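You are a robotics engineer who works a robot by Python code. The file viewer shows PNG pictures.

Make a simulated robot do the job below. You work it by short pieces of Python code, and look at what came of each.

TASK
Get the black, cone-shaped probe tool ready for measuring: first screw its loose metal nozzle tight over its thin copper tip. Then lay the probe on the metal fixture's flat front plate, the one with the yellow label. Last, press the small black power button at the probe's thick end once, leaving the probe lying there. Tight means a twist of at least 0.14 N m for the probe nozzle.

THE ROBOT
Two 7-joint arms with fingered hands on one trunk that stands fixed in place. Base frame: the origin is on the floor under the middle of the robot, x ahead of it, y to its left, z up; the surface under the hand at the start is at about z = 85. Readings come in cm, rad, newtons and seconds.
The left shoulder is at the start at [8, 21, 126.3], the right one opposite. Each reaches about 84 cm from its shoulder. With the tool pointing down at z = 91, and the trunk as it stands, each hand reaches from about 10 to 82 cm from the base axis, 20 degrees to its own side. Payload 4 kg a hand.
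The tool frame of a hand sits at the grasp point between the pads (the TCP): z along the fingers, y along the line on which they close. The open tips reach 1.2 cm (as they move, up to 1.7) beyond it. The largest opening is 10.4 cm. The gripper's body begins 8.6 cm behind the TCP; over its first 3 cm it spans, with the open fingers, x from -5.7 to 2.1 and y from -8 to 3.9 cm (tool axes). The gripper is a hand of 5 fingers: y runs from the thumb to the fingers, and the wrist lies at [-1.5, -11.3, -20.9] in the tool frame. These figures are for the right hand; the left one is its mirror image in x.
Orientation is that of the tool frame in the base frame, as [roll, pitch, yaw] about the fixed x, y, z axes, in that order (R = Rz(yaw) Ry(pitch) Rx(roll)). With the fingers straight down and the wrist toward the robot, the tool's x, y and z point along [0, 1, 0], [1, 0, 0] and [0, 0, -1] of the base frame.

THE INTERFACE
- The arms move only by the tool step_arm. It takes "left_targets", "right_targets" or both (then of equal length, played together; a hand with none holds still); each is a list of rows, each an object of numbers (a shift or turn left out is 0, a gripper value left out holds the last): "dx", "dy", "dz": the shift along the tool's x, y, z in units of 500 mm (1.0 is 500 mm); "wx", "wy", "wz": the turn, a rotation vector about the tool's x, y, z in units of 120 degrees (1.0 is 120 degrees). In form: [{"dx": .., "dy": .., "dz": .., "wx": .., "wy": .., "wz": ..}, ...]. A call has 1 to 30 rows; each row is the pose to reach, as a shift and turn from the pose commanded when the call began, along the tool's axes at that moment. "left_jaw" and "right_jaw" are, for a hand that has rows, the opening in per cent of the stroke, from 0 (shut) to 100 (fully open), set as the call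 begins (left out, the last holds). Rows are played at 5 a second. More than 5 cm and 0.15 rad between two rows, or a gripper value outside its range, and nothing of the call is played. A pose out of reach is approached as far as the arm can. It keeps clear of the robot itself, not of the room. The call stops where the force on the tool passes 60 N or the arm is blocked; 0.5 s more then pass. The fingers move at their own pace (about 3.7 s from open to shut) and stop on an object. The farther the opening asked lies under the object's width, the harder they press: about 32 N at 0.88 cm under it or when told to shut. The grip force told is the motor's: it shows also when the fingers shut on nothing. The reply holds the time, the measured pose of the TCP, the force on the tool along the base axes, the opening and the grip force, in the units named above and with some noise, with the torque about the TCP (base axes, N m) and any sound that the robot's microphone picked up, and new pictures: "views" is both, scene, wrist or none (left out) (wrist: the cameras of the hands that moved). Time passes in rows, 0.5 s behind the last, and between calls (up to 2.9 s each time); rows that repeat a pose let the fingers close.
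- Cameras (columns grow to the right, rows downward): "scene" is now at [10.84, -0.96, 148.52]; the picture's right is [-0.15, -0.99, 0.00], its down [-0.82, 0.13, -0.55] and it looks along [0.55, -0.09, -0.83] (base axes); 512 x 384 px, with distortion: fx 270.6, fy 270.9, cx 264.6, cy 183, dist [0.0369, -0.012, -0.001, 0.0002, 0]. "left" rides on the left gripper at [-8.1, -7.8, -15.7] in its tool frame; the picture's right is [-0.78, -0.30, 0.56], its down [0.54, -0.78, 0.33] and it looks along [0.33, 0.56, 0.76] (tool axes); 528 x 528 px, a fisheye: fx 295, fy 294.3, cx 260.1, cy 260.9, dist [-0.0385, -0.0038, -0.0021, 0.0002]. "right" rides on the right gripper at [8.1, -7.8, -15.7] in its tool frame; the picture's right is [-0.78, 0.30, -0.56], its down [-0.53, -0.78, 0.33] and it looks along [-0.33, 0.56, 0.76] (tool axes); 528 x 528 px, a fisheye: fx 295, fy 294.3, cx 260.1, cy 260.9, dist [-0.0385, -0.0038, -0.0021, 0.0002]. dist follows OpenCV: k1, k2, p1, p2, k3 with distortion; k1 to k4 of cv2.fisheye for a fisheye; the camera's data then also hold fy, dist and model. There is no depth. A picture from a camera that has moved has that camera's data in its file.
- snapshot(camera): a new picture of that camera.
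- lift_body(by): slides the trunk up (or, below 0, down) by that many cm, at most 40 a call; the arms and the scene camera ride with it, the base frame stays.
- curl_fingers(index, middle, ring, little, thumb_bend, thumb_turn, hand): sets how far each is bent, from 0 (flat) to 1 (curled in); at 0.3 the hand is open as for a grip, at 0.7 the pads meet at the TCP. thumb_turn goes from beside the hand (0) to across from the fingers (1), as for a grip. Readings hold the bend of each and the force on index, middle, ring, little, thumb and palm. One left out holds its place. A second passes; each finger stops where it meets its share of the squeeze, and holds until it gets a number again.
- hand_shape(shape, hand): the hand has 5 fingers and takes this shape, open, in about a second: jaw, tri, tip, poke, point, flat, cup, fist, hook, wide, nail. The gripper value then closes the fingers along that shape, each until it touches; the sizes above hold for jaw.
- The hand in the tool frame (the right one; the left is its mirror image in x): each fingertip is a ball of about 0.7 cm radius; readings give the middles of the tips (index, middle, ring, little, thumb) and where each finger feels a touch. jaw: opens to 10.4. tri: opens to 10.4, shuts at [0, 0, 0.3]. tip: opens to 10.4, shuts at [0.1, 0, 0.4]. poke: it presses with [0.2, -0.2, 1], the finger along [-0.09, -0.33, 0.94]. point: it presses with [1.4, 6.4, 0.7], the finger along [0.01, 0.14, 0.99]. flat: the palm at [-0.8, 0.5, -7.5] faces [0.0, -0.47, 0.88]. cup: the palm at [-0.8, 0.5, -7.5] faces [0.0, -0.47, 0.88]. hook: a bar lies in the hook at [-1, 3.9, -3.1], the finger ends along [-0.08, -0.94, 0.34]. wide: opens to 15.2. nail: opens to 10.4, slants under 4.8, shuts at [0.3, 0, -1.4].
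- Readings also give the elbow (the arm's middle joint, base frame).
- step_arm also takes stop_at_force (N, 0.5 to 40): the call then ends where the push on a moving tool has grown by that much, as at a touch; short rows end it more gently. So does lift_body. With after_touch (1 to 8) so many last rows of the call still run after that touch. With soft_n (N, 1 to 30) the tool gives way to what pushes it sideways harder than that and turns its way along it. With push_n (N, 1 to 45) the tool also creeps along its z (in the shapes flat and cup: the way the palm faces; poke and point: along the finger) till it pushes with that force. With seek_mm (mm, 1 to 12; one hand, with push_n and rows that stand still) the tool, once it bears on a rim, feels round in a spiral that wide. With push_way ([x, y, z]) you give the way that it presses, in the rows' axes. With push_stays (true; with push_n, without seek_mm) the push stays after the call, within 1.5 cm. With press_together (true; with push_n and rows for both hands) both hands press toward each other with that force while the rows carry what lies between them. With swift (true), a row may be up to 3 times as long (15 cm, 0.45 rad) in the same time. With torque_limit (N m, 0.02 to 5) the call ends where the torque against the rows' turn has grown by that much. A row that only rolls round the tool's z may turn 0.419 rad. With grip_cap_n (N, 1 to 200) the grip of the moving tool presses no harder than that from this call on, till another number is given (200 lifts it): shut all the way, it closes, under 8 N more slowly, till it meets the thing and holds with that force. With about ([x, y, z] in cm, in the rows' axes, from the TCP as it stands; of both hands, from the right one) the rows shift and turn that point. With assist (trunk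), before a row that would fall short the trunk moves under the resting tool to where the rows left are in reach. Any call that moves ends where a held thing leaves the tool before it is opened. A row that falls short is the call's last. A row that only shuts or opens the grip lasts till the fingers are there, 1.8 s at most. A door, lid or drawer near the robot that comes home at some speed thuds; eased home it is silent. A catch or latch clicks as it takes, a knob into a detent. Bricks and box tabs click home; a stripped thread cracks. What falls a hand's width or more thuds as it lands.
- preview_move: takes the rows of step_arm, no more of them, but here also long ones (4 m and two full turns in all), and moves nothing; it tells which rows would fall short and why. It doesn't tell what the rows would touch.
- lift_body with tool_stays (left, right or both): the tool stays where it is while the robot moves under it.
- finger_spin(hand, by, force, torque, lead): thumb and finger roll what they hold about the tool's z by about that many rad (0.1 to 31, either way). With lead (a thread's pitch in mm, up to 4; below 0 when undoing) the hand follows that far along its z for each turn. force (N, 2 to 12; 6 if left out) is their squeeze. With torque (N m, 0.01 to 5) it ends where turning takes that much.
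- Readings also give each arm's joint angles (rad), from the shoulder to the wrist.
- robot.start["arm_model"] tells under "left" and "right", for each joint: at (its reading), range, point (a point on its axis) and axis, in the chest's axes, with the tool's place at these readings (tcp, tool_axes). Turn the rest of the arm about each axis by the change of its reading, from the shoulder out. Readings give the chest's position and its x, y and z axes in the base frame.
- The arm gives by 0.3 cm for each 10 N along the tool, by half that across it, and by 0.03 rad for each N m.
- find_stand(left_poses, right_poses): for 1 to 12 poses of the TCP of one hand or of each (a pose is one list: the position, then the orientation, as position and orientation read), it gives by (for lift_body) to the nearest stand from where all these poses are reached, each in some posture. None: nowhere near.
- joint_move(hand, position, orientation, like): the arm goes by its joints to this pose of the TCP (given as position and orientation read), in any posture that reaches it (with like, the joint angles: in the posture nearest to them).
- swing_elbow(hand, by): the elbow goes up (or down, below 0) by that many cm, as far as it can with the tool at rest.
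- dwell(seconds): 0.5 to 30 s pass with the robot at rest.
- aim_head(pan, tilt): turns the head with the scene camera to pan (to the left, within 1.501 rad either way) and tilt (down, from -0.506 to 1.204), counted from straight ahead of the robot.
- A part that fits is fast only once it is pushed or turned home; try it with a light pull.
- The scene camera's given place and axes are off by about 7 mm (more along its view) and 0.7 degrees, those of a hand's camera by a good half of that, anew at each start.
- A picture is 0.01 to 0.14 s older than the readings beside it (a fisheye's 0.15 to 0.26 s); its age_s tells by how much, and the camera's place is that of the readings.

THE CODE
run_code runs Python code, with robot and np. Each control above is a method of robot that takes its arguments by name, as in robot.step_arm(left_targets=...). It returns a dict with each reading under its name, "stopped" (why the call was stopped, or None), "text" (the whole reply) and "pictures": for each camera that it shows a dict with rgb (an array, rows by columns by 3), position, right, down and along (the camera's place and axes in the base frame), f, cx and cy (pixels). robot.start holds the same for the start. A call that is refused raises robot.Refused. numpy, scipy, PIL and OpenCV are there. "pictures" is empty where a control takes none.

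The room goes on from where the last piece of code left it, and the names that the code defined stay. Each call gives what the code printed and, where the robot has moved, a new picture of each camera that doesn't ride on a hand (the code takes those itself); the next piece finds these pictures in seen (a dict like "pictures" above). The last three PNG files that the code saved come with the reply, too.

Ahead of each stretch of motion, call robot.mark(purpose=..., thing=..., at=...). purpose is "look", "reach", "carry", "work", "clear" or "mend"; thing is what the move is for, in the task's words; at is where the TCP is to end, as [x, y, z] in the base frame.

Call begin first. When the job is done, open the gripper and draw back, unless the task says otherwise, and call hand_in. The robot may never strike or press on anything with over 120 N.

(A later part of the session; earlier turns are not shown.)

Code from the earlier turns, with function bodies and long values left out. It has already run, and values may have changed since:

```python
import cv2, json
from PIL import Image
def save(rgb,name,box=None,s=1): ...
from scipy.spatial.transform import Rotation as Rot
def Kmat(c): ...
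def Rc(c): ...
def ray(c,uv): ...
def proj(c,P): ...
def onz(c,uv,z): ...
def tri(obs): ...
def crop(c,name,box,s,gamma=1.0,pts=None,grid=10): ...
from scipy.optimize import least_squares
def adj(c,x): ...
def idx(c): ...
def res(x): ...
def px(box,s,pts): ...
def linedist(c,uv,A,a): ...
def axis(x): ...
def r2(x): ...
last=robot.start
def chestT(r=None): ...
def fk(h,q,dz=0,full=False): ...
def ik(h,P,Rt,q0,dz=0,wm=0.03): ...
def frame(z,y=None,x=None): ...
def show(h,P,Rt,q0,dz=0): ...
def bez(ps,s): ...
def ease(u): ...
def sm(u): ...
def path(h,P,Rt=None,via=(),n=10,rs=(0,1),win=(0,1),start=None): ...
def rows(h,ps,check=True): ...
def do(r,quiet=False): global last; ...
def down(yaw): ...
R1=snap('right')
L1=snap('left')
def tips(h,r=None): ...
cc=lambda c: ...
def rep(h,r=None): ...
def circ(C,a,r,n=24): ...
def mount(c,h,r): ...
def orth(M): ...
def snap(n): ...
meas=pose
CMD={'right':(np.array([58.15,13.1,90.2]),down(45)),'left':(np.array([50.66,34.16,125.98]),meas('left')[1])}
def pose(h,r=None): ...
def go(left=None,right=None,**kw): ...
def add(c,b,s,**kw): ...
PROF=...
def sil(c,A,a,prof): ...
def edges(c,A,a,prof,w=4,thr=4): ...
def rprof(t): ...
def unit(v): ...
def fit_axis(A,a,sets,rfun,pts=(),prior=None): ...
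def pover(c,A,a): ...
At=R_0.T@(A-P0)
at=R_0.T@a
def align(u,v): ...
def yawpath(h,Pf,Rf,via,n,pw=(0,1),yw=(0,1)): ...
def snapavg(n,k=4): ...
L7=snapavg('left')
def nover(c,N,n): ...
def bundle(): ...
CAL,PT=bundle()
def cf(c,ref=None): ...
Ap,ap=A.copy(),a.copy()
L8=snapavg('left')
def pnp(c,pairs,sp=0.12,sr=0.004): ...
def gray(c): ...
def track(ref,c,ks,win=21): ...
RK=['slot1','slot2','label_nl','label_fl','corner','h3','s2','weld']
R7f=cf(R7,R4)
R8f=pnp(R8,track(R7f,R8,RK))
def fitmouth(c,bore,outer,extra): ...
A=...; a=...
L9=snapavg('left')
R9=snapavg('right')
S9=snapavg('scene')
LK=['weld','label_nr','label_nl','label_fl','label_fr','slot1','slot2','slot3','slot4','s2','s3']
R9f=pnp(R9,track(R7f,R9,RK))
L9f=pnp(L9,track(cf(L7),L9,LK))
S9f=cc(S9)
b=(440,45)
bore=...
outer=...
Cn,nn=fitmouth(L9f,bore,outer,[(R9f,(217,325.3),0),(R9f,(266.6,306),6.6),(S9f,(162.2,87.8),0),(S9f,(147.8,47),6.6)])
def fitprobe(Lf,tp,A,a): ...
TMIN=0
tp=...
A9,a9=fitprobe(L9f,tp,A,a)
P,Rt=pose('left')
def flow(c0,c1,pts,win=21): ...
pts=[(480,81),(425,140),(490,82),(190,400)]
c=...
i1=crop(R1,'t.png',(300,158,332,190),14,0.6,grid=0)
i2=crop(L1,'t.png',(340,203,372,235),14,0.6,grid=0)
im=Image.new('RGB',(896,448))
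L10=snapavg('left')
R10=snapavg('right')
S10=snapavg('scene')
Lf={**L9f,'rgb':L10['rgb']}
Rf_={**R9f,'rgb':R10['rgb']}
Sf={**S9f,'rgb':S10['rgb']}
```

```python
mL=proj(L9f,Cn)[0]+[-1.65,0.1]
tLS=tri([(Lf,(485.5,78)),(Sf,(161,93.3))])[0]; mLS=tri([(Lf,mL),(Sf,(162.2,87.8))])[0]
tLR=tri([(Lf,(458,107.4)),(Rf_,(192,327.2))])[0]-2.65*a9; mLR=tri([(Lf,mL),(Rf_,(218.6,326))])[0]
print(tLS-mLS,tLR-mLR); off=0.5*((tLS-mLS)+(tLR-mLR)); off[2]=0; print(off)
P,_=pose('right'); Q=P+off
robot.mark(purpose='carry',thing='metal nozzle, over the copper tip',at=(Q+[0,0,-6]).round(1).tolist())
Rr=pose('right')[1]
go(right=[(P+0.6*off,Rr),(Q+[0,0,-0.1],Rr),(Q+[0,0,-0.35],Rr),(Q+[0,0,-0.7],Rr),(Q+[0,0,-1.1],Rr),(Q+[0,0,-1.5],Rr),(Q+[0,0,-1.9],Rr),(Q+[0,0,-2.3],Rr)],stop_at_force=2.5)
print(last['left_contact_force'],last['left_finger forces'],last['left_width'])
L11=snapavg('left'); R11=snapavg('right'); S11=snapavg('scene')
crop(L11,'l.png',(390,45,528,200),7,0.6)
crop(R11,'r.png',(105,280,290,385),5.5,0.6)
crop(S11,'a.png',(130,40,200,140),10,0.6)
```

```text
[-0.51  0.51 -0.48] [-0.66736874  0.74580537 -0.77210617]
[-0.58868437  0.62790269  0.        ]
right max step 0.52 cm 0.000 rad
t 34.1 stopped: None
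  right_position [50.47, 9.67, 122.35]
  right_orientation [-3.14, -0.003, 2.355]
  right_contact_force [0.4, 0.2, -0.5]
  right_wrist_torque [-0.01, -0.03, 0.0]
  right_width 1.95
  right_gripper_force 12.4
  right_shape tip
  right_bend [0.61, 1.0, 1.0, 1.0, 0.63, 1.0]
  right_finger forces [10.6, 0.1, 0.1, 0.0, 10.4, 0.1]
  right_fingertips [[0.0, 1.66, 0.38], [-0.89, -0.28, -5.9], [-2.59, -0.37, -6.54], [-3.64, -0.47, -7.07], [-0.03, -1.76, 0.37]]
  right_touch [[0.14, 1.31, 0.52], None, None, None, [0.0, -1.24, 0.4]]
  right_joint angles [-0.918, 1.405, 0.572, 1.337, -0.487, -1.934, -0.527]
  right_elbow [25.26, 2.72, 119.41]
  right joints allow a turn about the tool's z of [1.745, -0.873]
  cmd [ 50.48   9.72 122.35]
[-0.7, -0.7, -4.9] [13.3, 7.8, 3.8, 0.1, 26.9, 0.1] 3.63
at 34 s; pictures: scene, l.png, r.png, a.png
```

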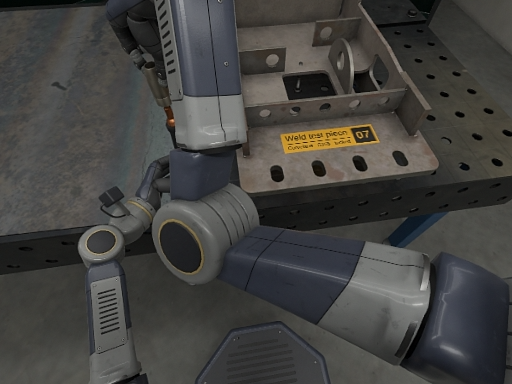

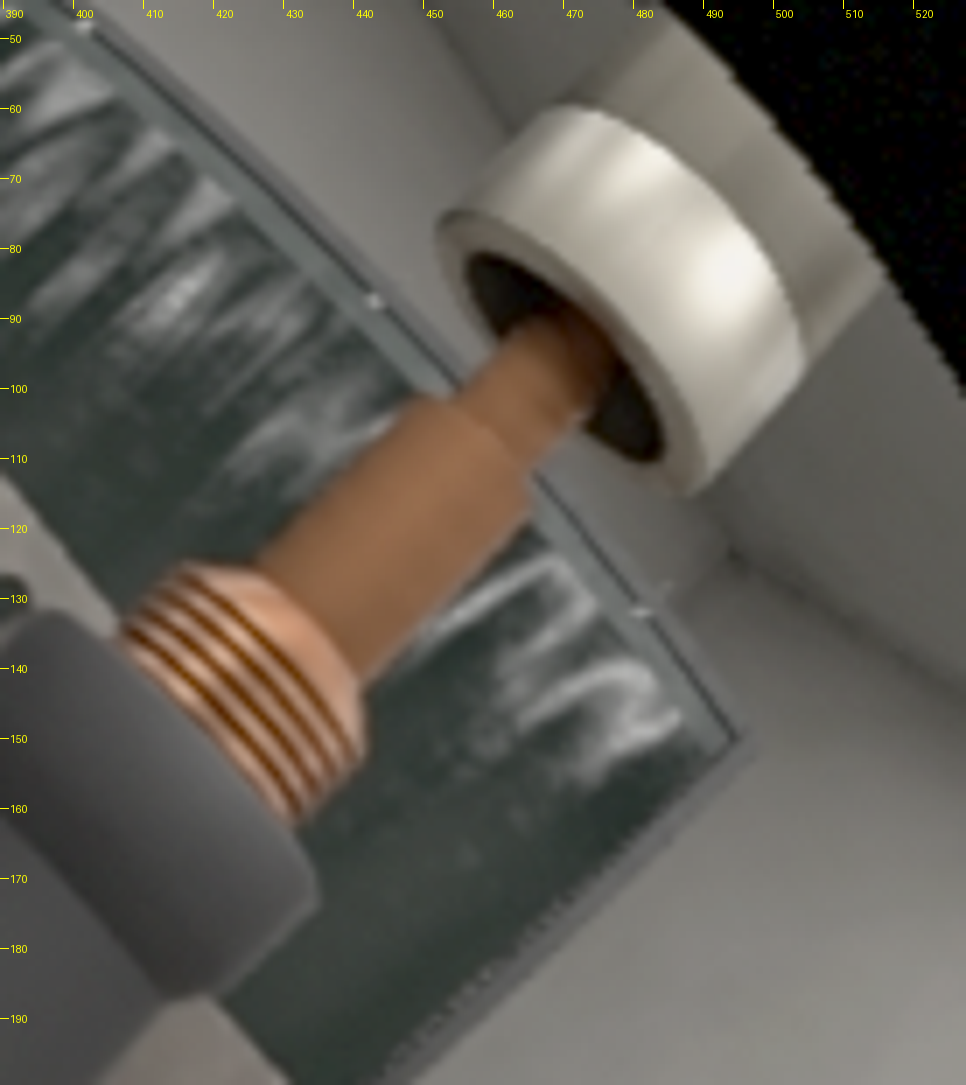

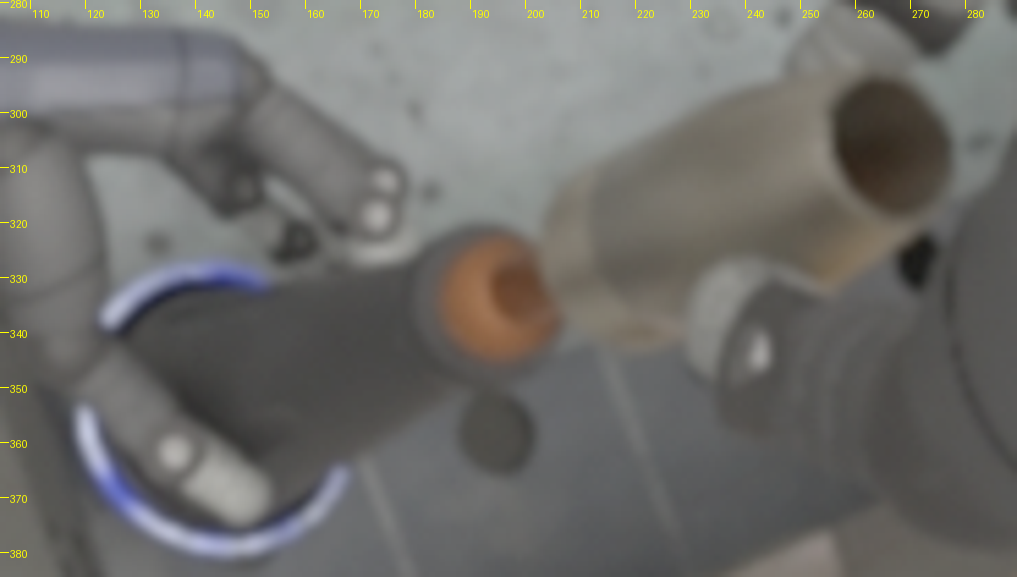

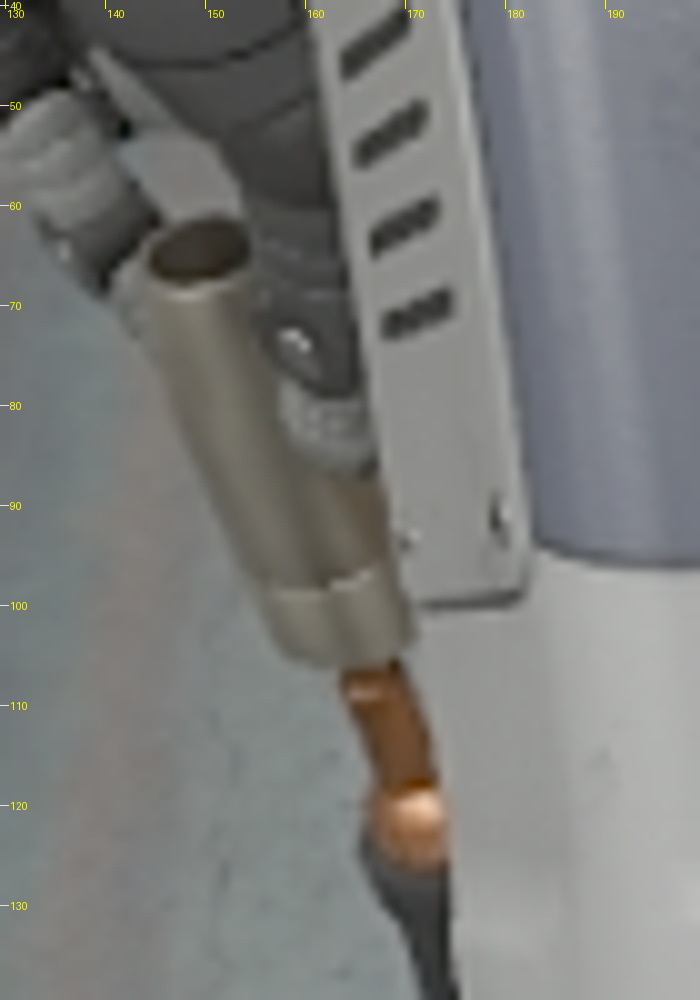

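```python
Rf_=pnp(R11,track(R7f,R11,RK)); Lf={**L9f,'rgb':L11['rgb']}; Sf=cc(S11)
tp=[(Lf,(457.6,107.6),2.6),(Rf_,(195.2,333.7),5.35),(Rf_,(143.8,353.5),28.6),(Sf,(166.7,108),2.6)]
TMIN=3
A,a=fitprobe(Lf,tp,A9,a9)
mL=px((390,45),7,[(565,358)])[0]
m1=tri([(Lf,mL),(Rf_,(218.6,326))]); m2=tri([(Lf,mL),(Sf,(163.7,101.3))]); print(m1,m2)
print('thread LR',tri([(Lf,px((390,45),7,[(275,662)])[0]),(Rf_,(195.2,333.7))]),'step LS',tri([(Lf,(457.6,107.6)),(Sf,(166.7,108))]))
for m in (m1[0],m2[0]):
    t=(m-A)@a; print(t,m-A-t*a)
print('top',tri([(Rf_,(266.6,306)),(Sf,(149.3,64.5))]))
```

```text
[[-0.8999999761581421, -0.30000001192092896], [-1.2999999523162842, -0.20000000298023224], [-0.30000001192092896, -0.10000000149011612], [-1.100000023841858, 0.6000000238418579], [-1.0, 0.20000000298023224], [-0.6000000238418579, -0.20000000298023224], [-9.399999618530273, 1.7999999523162842], [-1.5, -0.10000000149011612]]
pnp [ 0.052 -0.015 -0.014  0.     0.001 -0.003] 3.3
probe [ 49.99   9.88 118.69] [-0.011 -0.029 -1.   ] 0.042 [0.05, 0.04, 0.01, 0.13]
(array([ 50.32,   9.66, 117.44]), [0.04, 0.04]) (array([ 50.01,   9.86, 117.29]), [0.03, 0.03])
thread LR (array([ 49.89,   9.71, 113.53]), [0.03, 0.03]) step LS (array([ 49.91,   9.84, 116.02]), [0.07, 0.07])
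1.2489557503228086 [ 0.33852948 -0.18441812  0.00182424]
1.3962945230091683 [ 0.03010271  0.01992654 -0.00090946]
top (array([ 50.66,   9.99, 123.59]), [0.11, 0.11])
at 34 s; pictures: none, as the robot has not moved
```

```python
P,Rr=pose('right'); zt=unit([-0.011,-0.026,-1]); Rn_=align(Rr[:,2],zt)@Rr
M0=P+5.1*Rr[:,2]; rv=Rot.from_matrix(Rr.T@Rn_).as_rotvec(); ps=[]
for dd in (0.35,0.8,1.25,1.7,2.15,2.6,3.0,3.3,3.55,3.75,3.95,4.15,4.35,4.55):
    u=min(1,dd/1.25); R_=Rr@Rot.from_rotvec(rv*u).as_matrix(); ps.append((M0+u*np.array([-0.17,0.05,0])+dd*zt-5.1*R_[:,2],R_))
robot.mark(purpose='carry',thing='metal nozzle, onto the thread',at=(ps[-4][0]).round(1).tolist())
go(right=ps,stop_at_force=2.5)
print(last['left_contact_force'],last['left_finger forces'],last['left_width'])
def look():
    global Lx,Rx,Sx
    Lx=snapavg('left'); Rx=snapavg('right'); Sx=snapavg('scene')
    crop(Lx,'l.png',(370,45,528,210),6,0.6)
    crop(Rx,'r.png',(105,270,300,385),5.2,0.6)
    crop(Sx,'a.png',(125,55,200,150),8,0.6)
look()
```

```text
right max step 0.46 cm 0.010 rad
t 37.3 stopped: None
  right_position [50.13, 9.82, 117.9]
  right_orientation [-3.119, 0.007, 2.352]
  right_contact_force [0.5, 0.5, 1.2]
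  right_wrist_torque [0.04, -0.02, 0.01]
  right_width 1.95
  right_gripper_force 11.9
  right_shape tip
  right_bend [0.61, 1.0, 1.0, 1.0, 0.63, 1.0]
  right_finger forces [11.1, 0.0, 0.1, 0.1, 11.0, 0.0]
  right_fingertips [[0.0, 1.66, 0.38], [-0.89, -0.28, -5.9], [-2.59, -0.37, -6.54], [-3.64, -0.47, -7.07], [-0.03, -1.76, 0.37]]
  right_touch [[0.15, 1.32, 0.54], None, None, None, [-0.05, -1.26, 0.45]]
  right_joint angles [-0.941, 1.286, 0.586, 1.393, -0.463, -1.888, -0.531]
  right_elbow [23.72, 2.68, 116.12]
  right joints allow a turn about the tool's z of [1.92, -1.222]
  cmd [ 50.3    9.79 117.8 ]
[-0.4, -0.1, -6.8] [13.0, 7.6, 3.7, 0.1, 26.5, 0.0] 3.63
at 37 s; pictures: scene, l.png, r.png, a.png
```

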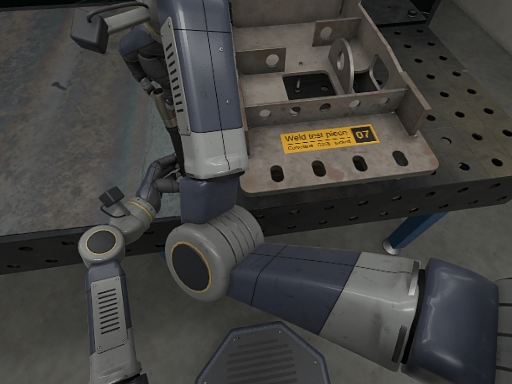

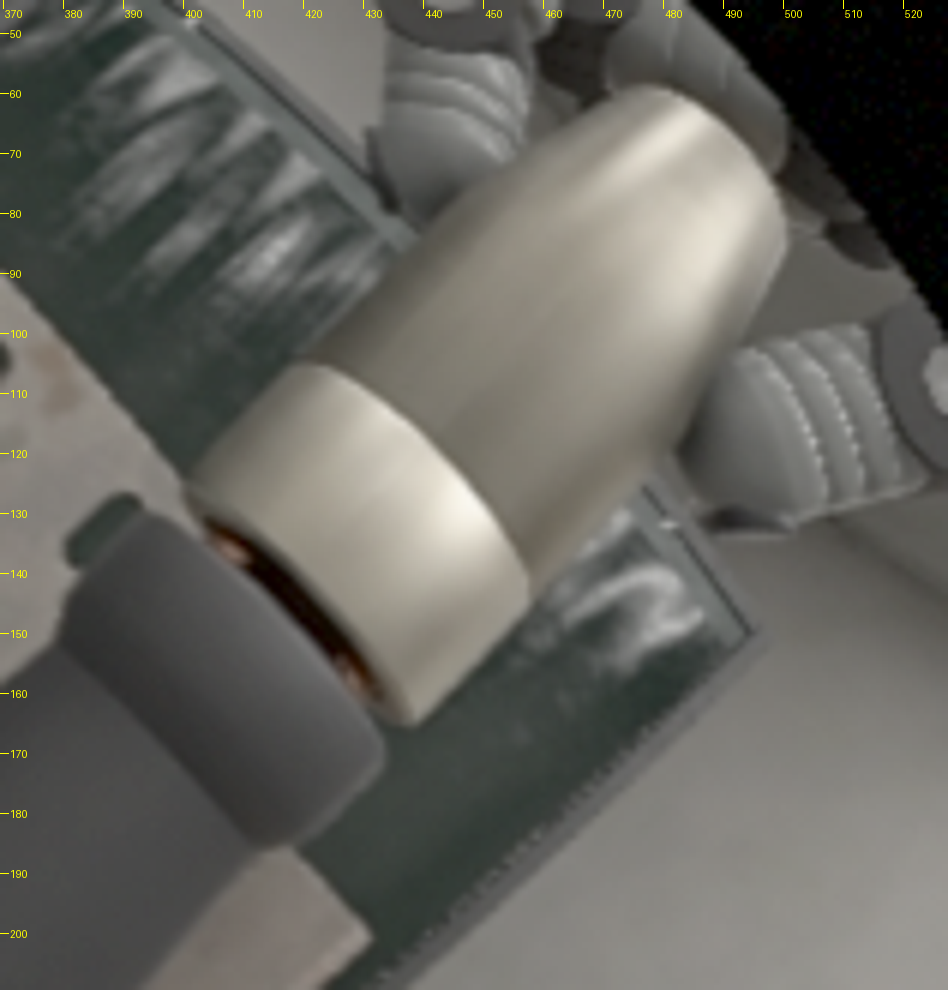

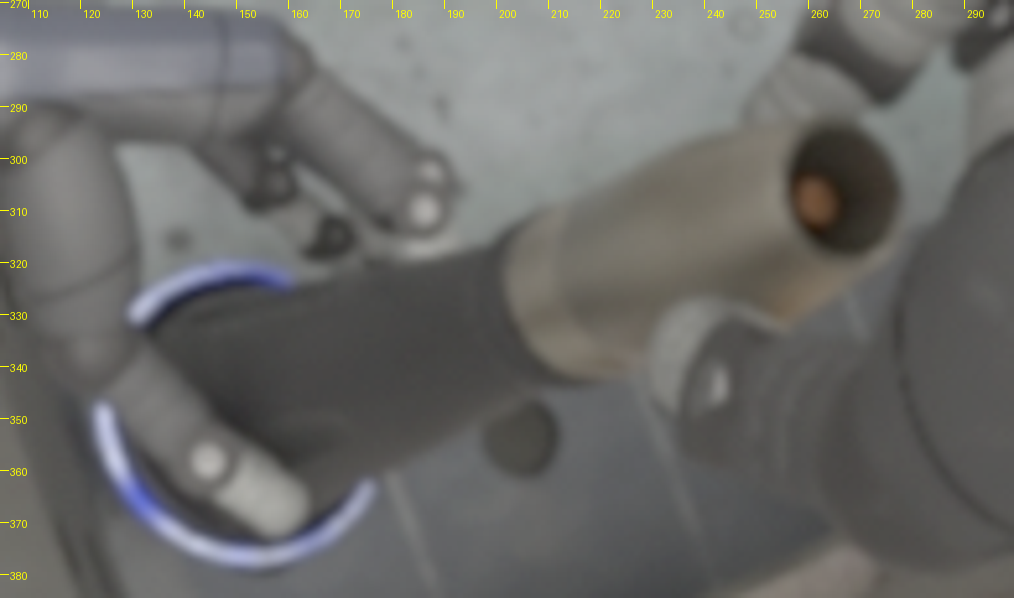

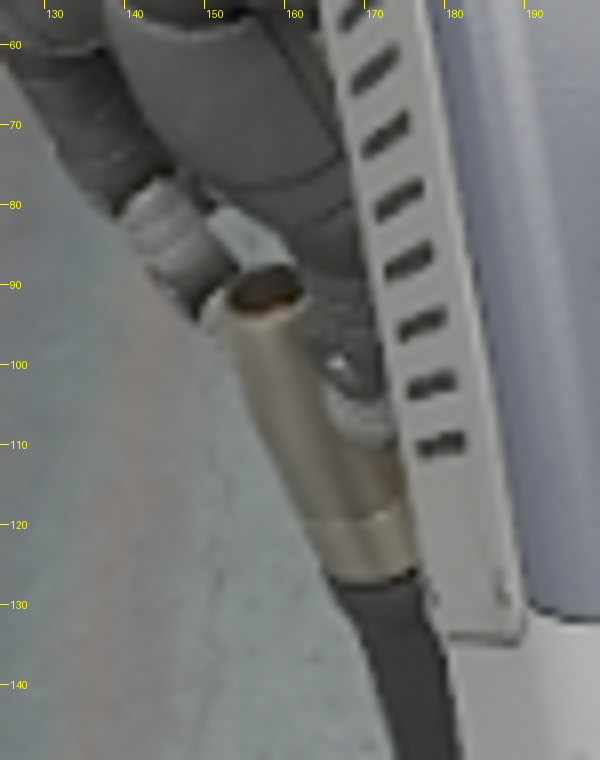

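```python
L12,R12=Lx,Rx
robot.mark(purpose='work',thing='metal nozzle, screwed onto the probe',at=[50.3,9.8,117.5])
r=do(robot.finger_spin(hand='right',by=5.0,force=6,torque=0.19,lead=2.0))
CMD['right']=(meas('right')[0],CMD['right'][1])
look()
```

```text
time_s: 99.6
left_position: [50.08, 8.13, 99.07]
left_orientation: [-3.12, 1.347, 1.938]
left_contact_force: [-1.2, -2.4, 2.6]
left_wrist_torque: [-0.13, 0.09, 0.06]
left_width: 1.93
left_gripper_force: 32.0
left_shape: jaw
left_bend: [0.71, 0.72, 0.59, 0.46, 0.64, 1.0]
left_finger forces: [19.5, 4.0, 4.1, 0.1, 27.0, 0.0]
left_fingertips: [[-0.58, 0.64, 0.18], [1.02, 0.86, -0.14], [2.72, 2.26, -0.19], [4.16, 3.99, -1.13], [-0.07, -0.68, -0.15]]
left_touch: [[-0.89, 2.27, -4.61], [1.28, 0.76, -0.65], [2.93, 1.91, -0.41], -, [0.12, -1.77, -2.54]]
left_joint angles: [0.838, -0.138, -0.646, 1.803, 1.122, -0.826, 0.209]
left_elbow: [3.29, 17.6, 96.87]
right_position: [50.3, 9.82, 117.63]
right_orientation: [-3.116, 0.003, 2.71]
right_contact_force: [-0.5, -0.1, 0.9]
right_wrist_torque: [-0.03, -0.01, 0.01]
right_width: 4.17
right_gripper_force: 0.1
right_shape: tip
right_bend: [0.54, 0.93, 0.95, 0.97, 0.55, 1.0]
right_finger forces: [0.1, 0.0, 0.1, 0.1, 0.1, 0.0]
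right_fingertips: [[-0.01, 2.81, 0.37], [-0.88, -0.41, -4.67], [-2.49, -0.65, -5.51], [-3.62, -0.9, -6.17], [0.0, -2.93, 0.25]]
right_joint angles: [-0.965, 1.421, 0.838, 1.288, -0.522, -1.916, -0.958]
right_elbow: [23.54, 3.93, 120.41]
trunk travel left (down, up): [-63.8, 20.2]
chest position: [0.17, 0.04, 126.31]
chest axes: [[1.0, 0.0, -0.0017], [0.0, 1.0, -0.0003], [0.0017, 0.0003, 1.0]]
head pan, tilt: [-0.154, 0.983]
fingers rolled: 4.852
strokes: 8
stopped: it turns too hard, or the strokes slip, at about 0.00 N m
cam pose differs [ 39.23053115  10.45456672 133.44152063] [ 39.7    6.46 133.57]
at 100 s; pictures: scene, l.png, r.png, a.png
```

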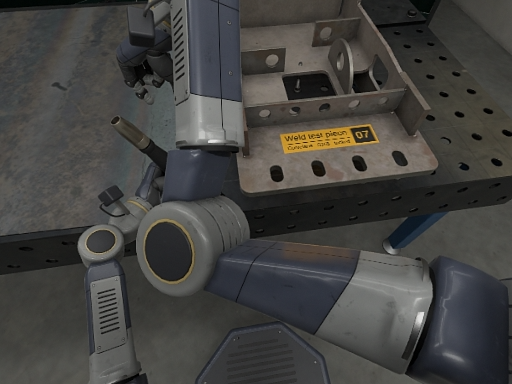

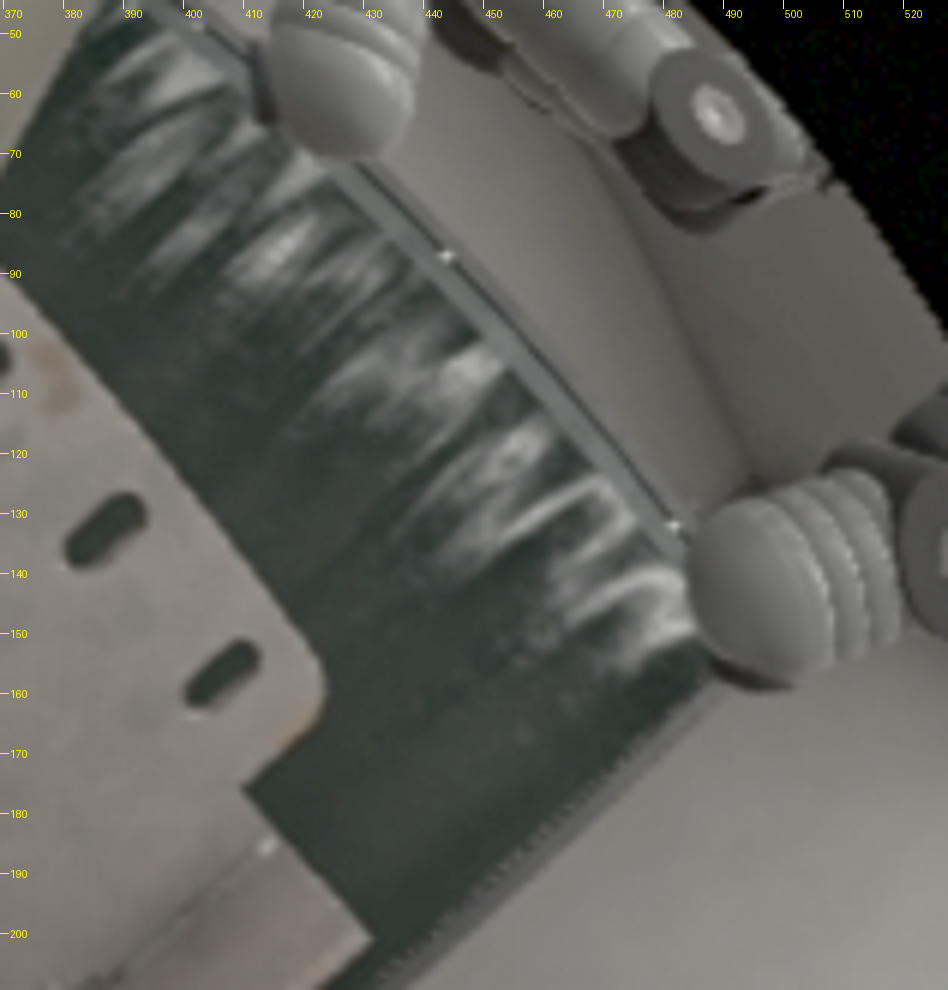

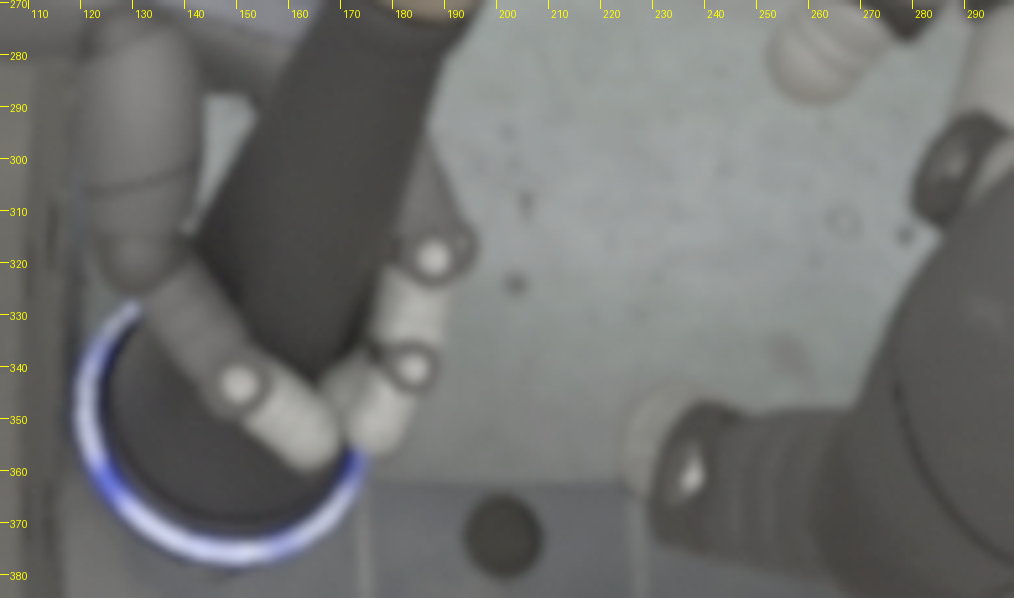

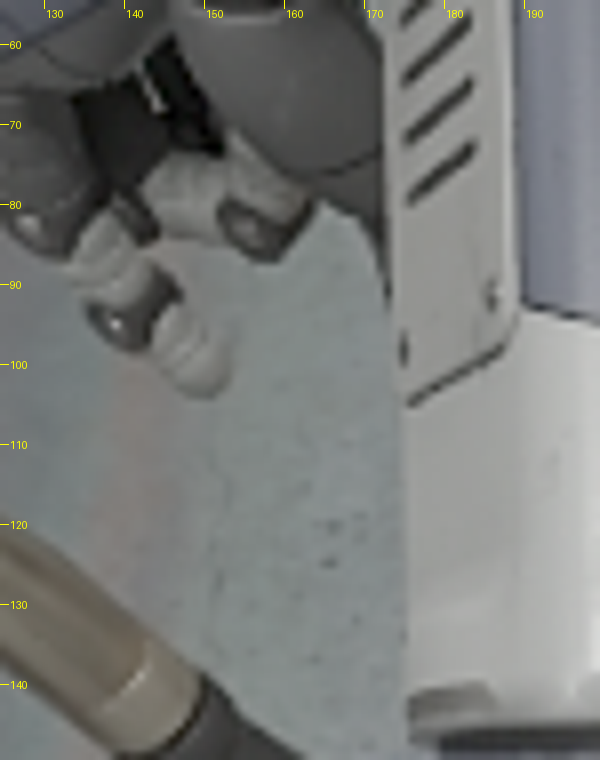

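```python
CMD['right']=meas('right')
L13=snapavg('left'); R13=snapavg('right'); S13=snapavg('scene')
crop(L13,'l.png',(0,0,528,528),2,0.7,grid=50)
crop(R13,'r.png',(60,160,320,400),4,0.6,grid=20)
crop(S13,'a.png',(90,100,200,220),8,0.6)
```

```text
at 100 s; pictures: l.png, r.png, a.png
```

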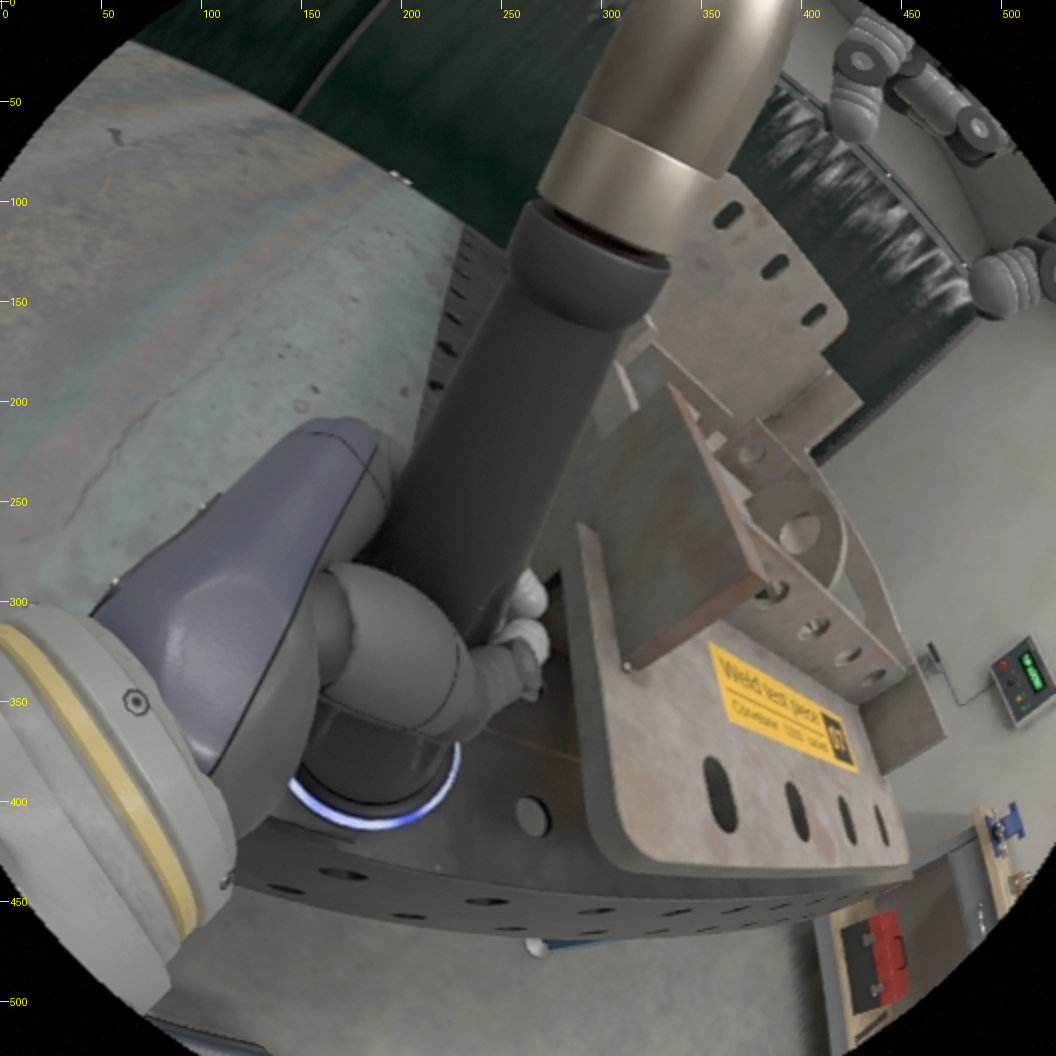

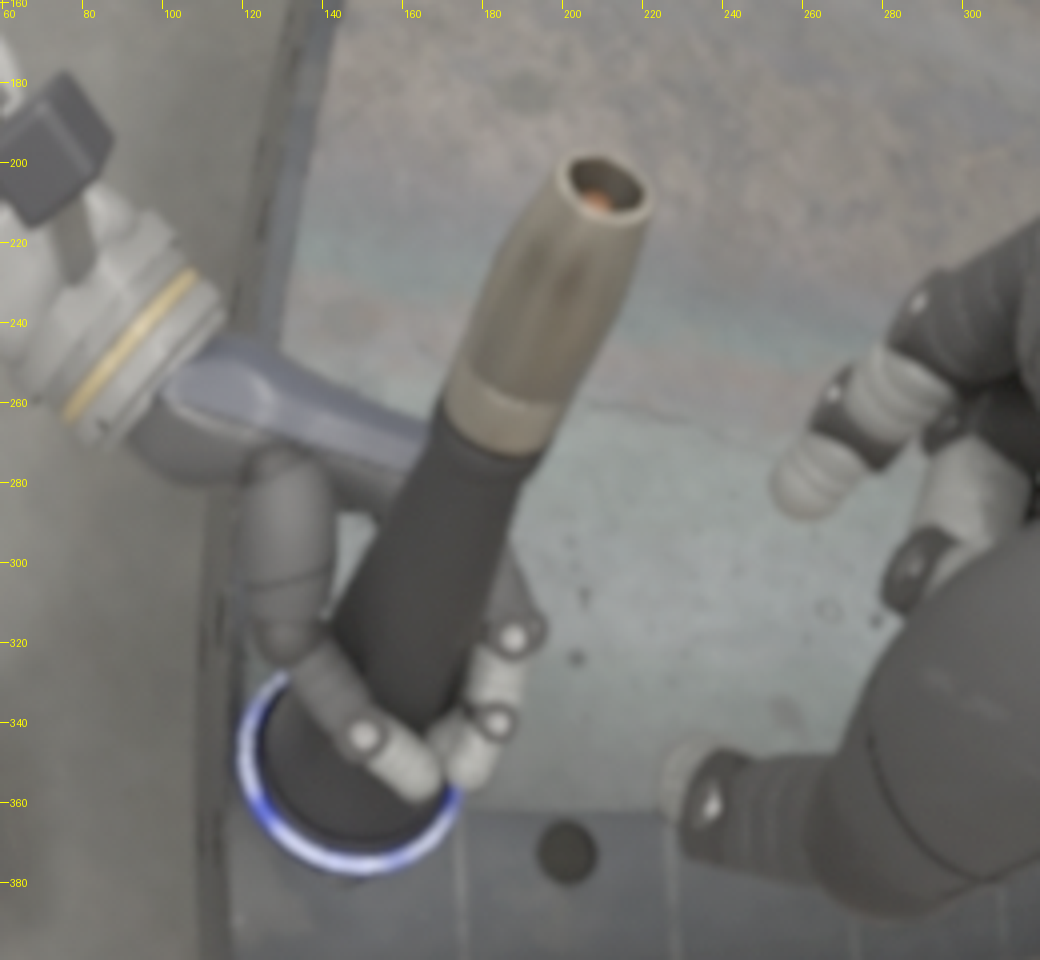

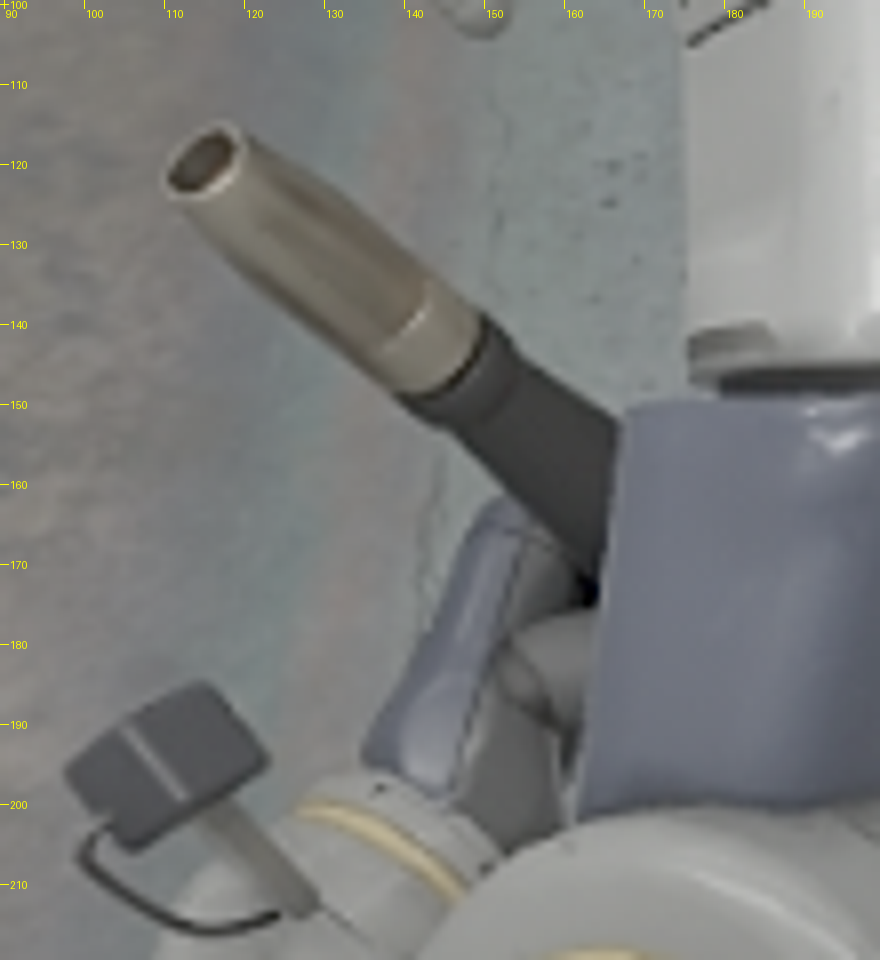

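```python
Lf=pnp(L13,track(cf(L7),L13,LK)); Sf=cc(S13)
print(dict(zip(RK+['s3'],proj(cc(R13),[PT[k] for k in RK+['s3']]).round(1).tolist())))
Rf_=pnp(R13,[(PT['h3'],px((60,160),4,[(568,853)])[0]),(PT['s2'],px((60,160),4,[(876,621)])[0]),(PT['s3'],px((60,160),4,[(830,608)])[0])])
topS=px((90,100),8,[(203,163)])[0]; topR=px((60,160),4,[(606,187)])[0]
print('top',tri([(Sf,topS),(Rf_,topR)]))
ringR=px((60,160),4,[(238,745),(250,705),(250,795),(290,850),(360,876),(420,856),(455,815),(280,676)])
ringL=px((0,0),2,[(289,783),(320,818),(370,831),(420,817),(452,782),(461,750)])
neckL=px((0,0),2,[(533,200),(671,266)])
T=tri([(Sf,topS),(Rf_,topR)])[0]
P,Rt=pose('left'); a=unit(P+Rt@[0,0.3,-3.5]-T); A=T+0.6*a
def fit_full(A,a,Lf,tops,rings,necks,cams,ttop=-0.6,tmax=15):
    for w in (8,4,3):
        prof=[(t,0.33+0.106*t) for t in np.arange(9,tmax,0.7)]
        sets=[(c,edges(c,A,a,prof,w if c is Lf else 2.5)) for c in cams] if w<8 else []
        def f(x):
            B=x[:3]; b=unit(x[3:6]); r=[np.linalg.norm(x[3:6])-1]
            for c,ps in sets:
                for p in ps:
                    t,dd=linedist(c,p,B,b); r.append(0.6*(abs(dd)-0.33-0.106*t))
            for c,uv in tops:
                o,dd=ray(c,uv); r+=list(2*np.cross(B+ttop*b-o,dd))
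            for c,ps in rings:
                for p in ps:
                    o,dd=ray(c,p); C=B+28.6*b; q=o+dd*((C-o)@b)/(dd@b); r.append(0.7*(np.linalg.norm(q-C)-4.45))
            for c,ps in necks:
                for p in ps:
                    t,dd=linedist(c,p,B,b); r+=[t-6.3,abs(dd)-1.33]
            return r
        s=least_squares(f,np.r_[A,a],loss='soft_l1',f_scale=0.08); A,a=s.x[:3],unit(s.x[3:6])
        print('probe',A.round(2),a.round(3),np.median(abs(s.fun)).round(3),abs(s.fun).max().round(2))
    return A,a
A,a=fit_full(A,a,Lf,[(Sf,topS),(Rf_,topR)],[(Rf_,ringR),(Lf,ringL)],[(Lf,neckL)],[Lf,Rf_])
A13,a13=A,a
print('tilt',np.degrees(np.arccos(-a[2])),'tool',(Rt.T@(A-P)).round(2),(Rt.T@a).round(3))
c1=circ(A+31.8*a,a,3.75); c2=circ(A+28.6*a,a,4.4); print('low',c1[c1[:,2].argmin()],c2[c2[:,2].argmin()],'end centre',A+31.8*a)
print('gap',[np.round(linedist(Lf,p,A,a),2) for p in px((0,0),2,[(533,200),(538,190),(671,266),(677,256)])])
crop(L13,'l.png',(120,0,450,430),2.4,0.7,grid=50,pts=pover(Lf,A,a))
crop(R13,'r.png',(60,160,320,400),4,0.6,grid=20,pts=pover(Rf_,A,a))
crop(L13,'t.png',(488,310,528,370),12,0.9,grid=0).rotate(60,expand=True).save('t.png')
```

```text
[[-1.7999999523162842, -0.6000000238418579], [-1.5, -0.30000001192092896], [-1.7000000476837158, -0.800000011920929], [-1.2000000476837158, -0.30000001192092896], [-1.399999976158142, -0.4000000059604645], [-2.299999952316284, -1.600000023841858], [-1.899999976158142, -0.5], [-1.7000000476837158, 0.10000000149011612], [-1.7000000476837158, -0.20000000298023224], [-0.20000000298023224, -1.100000023841858], [-0.10000000149011612, -0.8999999761581421]]
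pnp [ 0.101 -0.004 -0.155 -0.003  0.001 -0.004] 4.7
{'slot1': [159.2, 476.7], 'slot2': [169.0, 530.8], 'label_nl': [200.1, 490.0], 'label_fl': [241.0, 482.7], 'corner': [259.9, 409.8], 'h3': [201.8, 373.3], 's2': [280.0, 316.2], 'weld': [197.7, 429.0], 's3': [268.3, 313.6]}
pnp [ 0.009  0.019 -0.011 -0.004  0.005  0.005] 4.1
top (array([ 47.88,  17.79, 116.2 ]), [0.03, 0.03])
probe [ 47.7   17.38 115.99] [ 0.067 -0.308 -0.949] 0.063 0.21
probe [ 47.7   17.36 116.02] [ 0.067 -0.307 -0.949] 0.03 0.25
probe [ 47.7   17.36 116.02] [ 0.067 -0.307 -0.949] 0.032 0.25
tilt 18.32339663819935 tool [-14.7    0.72 -12.91] [ 0.857 -0.043  0.514]
low [49.27744152 11.10759518 84.65693461] [48.96635125 12.70001041 87.49064888] end centre [49.83393092  7.590896   85.83406944]
gap [array([ 6.26, -1.35]), array([ 6.04, -1.34]), array([6.26, 1.38]), array([6.03, 1.39])]
at 100 s; pictures: l.png, r.png, t.png
```

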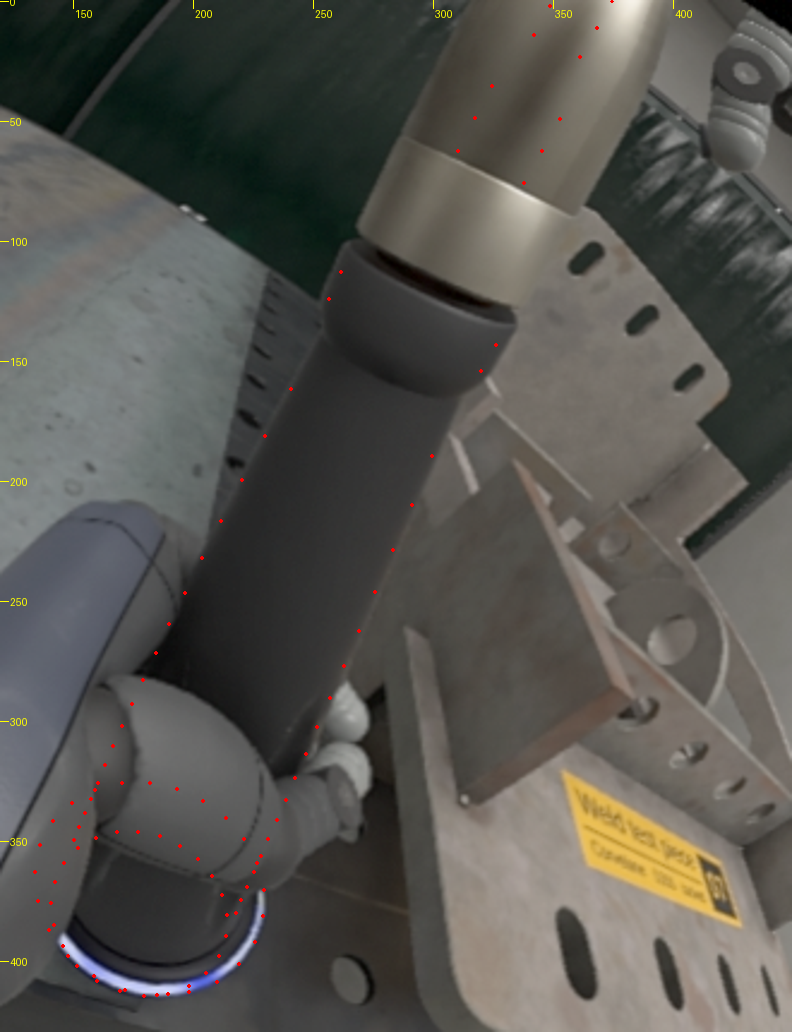

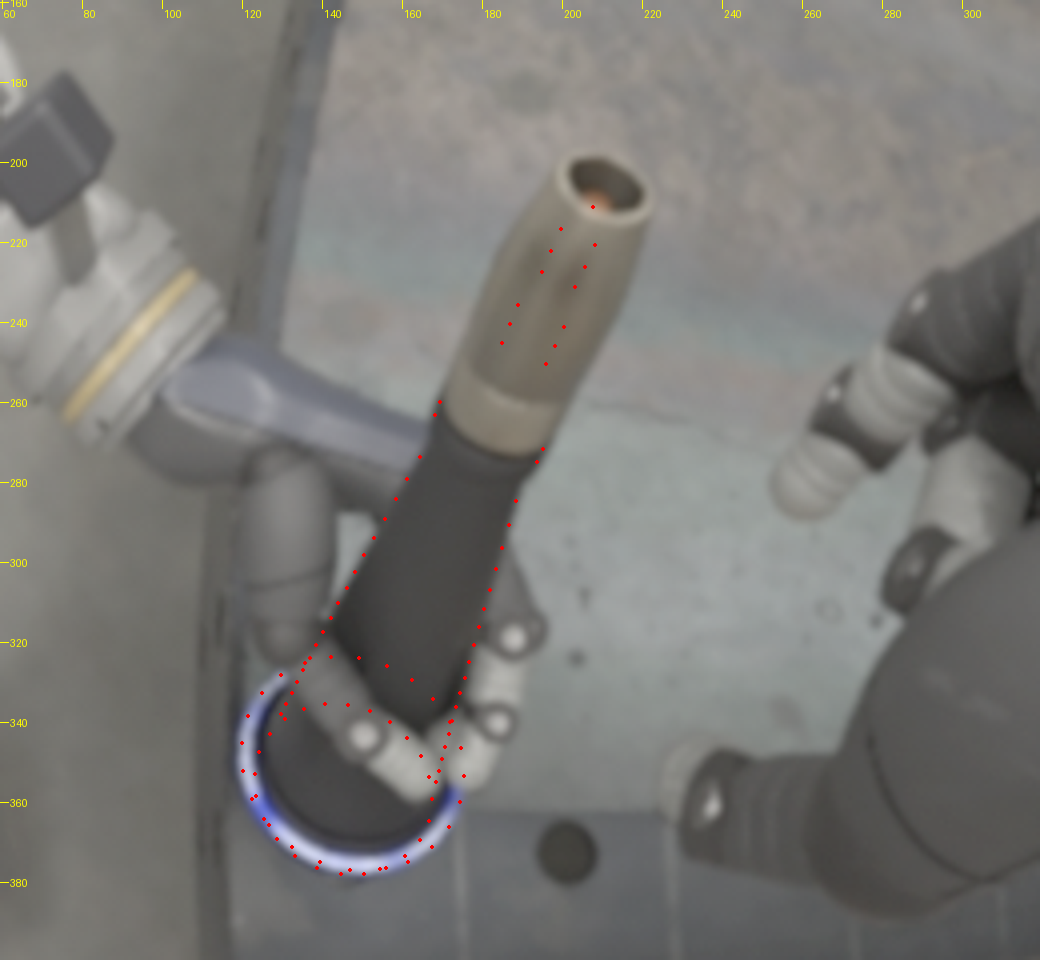

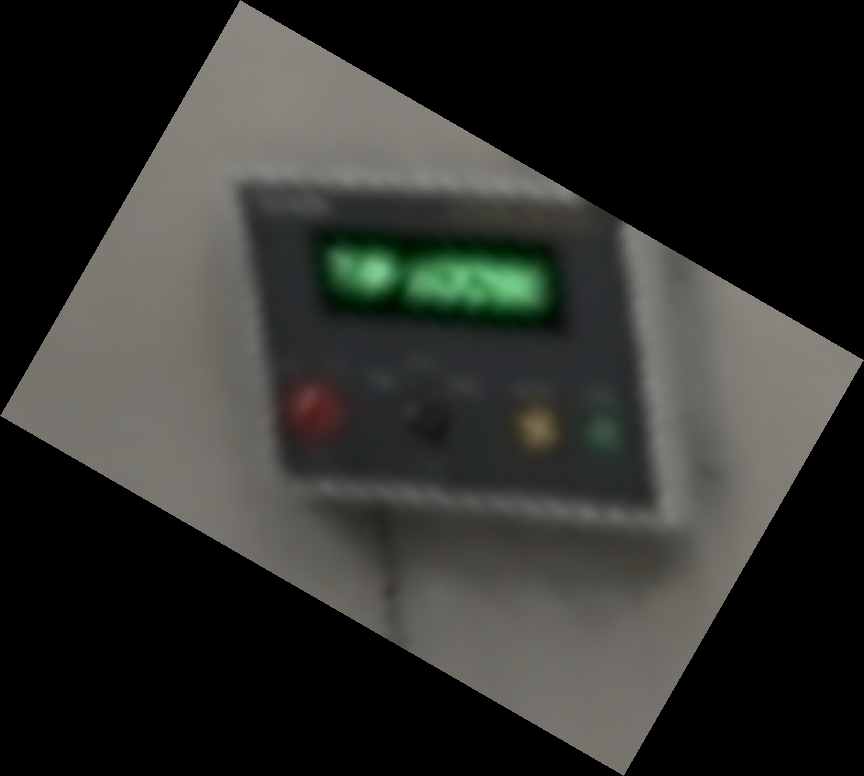

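```python
def tframe(yaw,a): return align([0,0,-1],a)@down(yaw)
print(np.degrees(np.arctan2(CMD['right'][1][1,1],CMD['right'][1][0,1])))
for yaw in (65,80):
    Rg=tframe(yaw,a); G=A+1.0*a
    ps=path('right',G-3.6*a,Rg,via=[(50.3,10.2,122.5),G-7.5*a],n=10)
    ps2=path('right',G,Rg,n=3,start=ps[-1]); ps3=path('right',G,tframe(yaw-50,a),n=8,start=ps2[-1])
    print(yaw,robot.preview_move(right_targets=rows('right',ps+ps2+ps3))['text'])
    q=show('right',G,Rg,last['right_joint angles']); q=show('right',G,tframe(yaw-50,a),q)
    top=A-0.6*a
    print([round(float(min(np.linalg.norm(p+r_@np.array(f)-(top+t*a)) for f in ([0,2.85,.4],[0,-2.9,.3],[-1,.6,-2.6],[-1,2.9,-2.4]) for t in (0,1,2,3))),1) for p,r_ in ps])
```

```text
65.267162473262
right max step 1.96 cm 0.153 rad
65 every row is in reach
right fingertips at the last pose, as now bent (base frame): [[50.5, 17.6, 114.7], [47.3, 17.5, 119.9], [47.3, 16.2, 121.1], [47.5, 15.4, 122.1], [45.0, 16.2, 114.9]]
right [ 47.8  17.1 115.1] q [-1.24  1.58  1.09  1.03 -1.13 -1.59 -0.89] err 0.0 elbow [ 16.   8. 126.] wrist [ 43.  13. 138.]
right [ 47.8  17.1 115.1] q [-1.36  1.41  0.85  1.05 -1.42 -1.5   0.06] err 0.0 elbow [ 13.   8. 120.] wrist [ 36.  19. 136.]
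[6.4, 6.3, 5.9, 5.2, 4.6, 4.2, 4.1, 3.8, 3.5, 3.3]
right max step 1.96 cm 0.153 rad
80 every row is in reach
right fingertips at the last pose, as now bent (base frame): [[50.2, 18.2, 114.5], [47.6, 17.5, 119.9], [48.0, 16.3, 121.1], [48.4, 15.6, 122.2], [45.3, 15.5, 115.1]]
right [ 47.8  17.1 115.1] q [-1.16  1.65  1.19  0.91 -1.13 -1.66 -1.11] err 0.0 elbow [ 18.   7. 128.] wrist [ 46.  13. 138.]
right [ 47.8  17.1 115.1] q [-1.35  1.45  0.93  1.1  -1.31 -1.48 -0.26] err 0.0 elbow [ 13.   8. 121.] wrist [ 37.  17. 136.]
[6.4, 6.2, 5.8, 5.0, 4.4, 4.0, 4.0, 3.8, 3.5, 3.3]
at 100 s; pictures: scene
```

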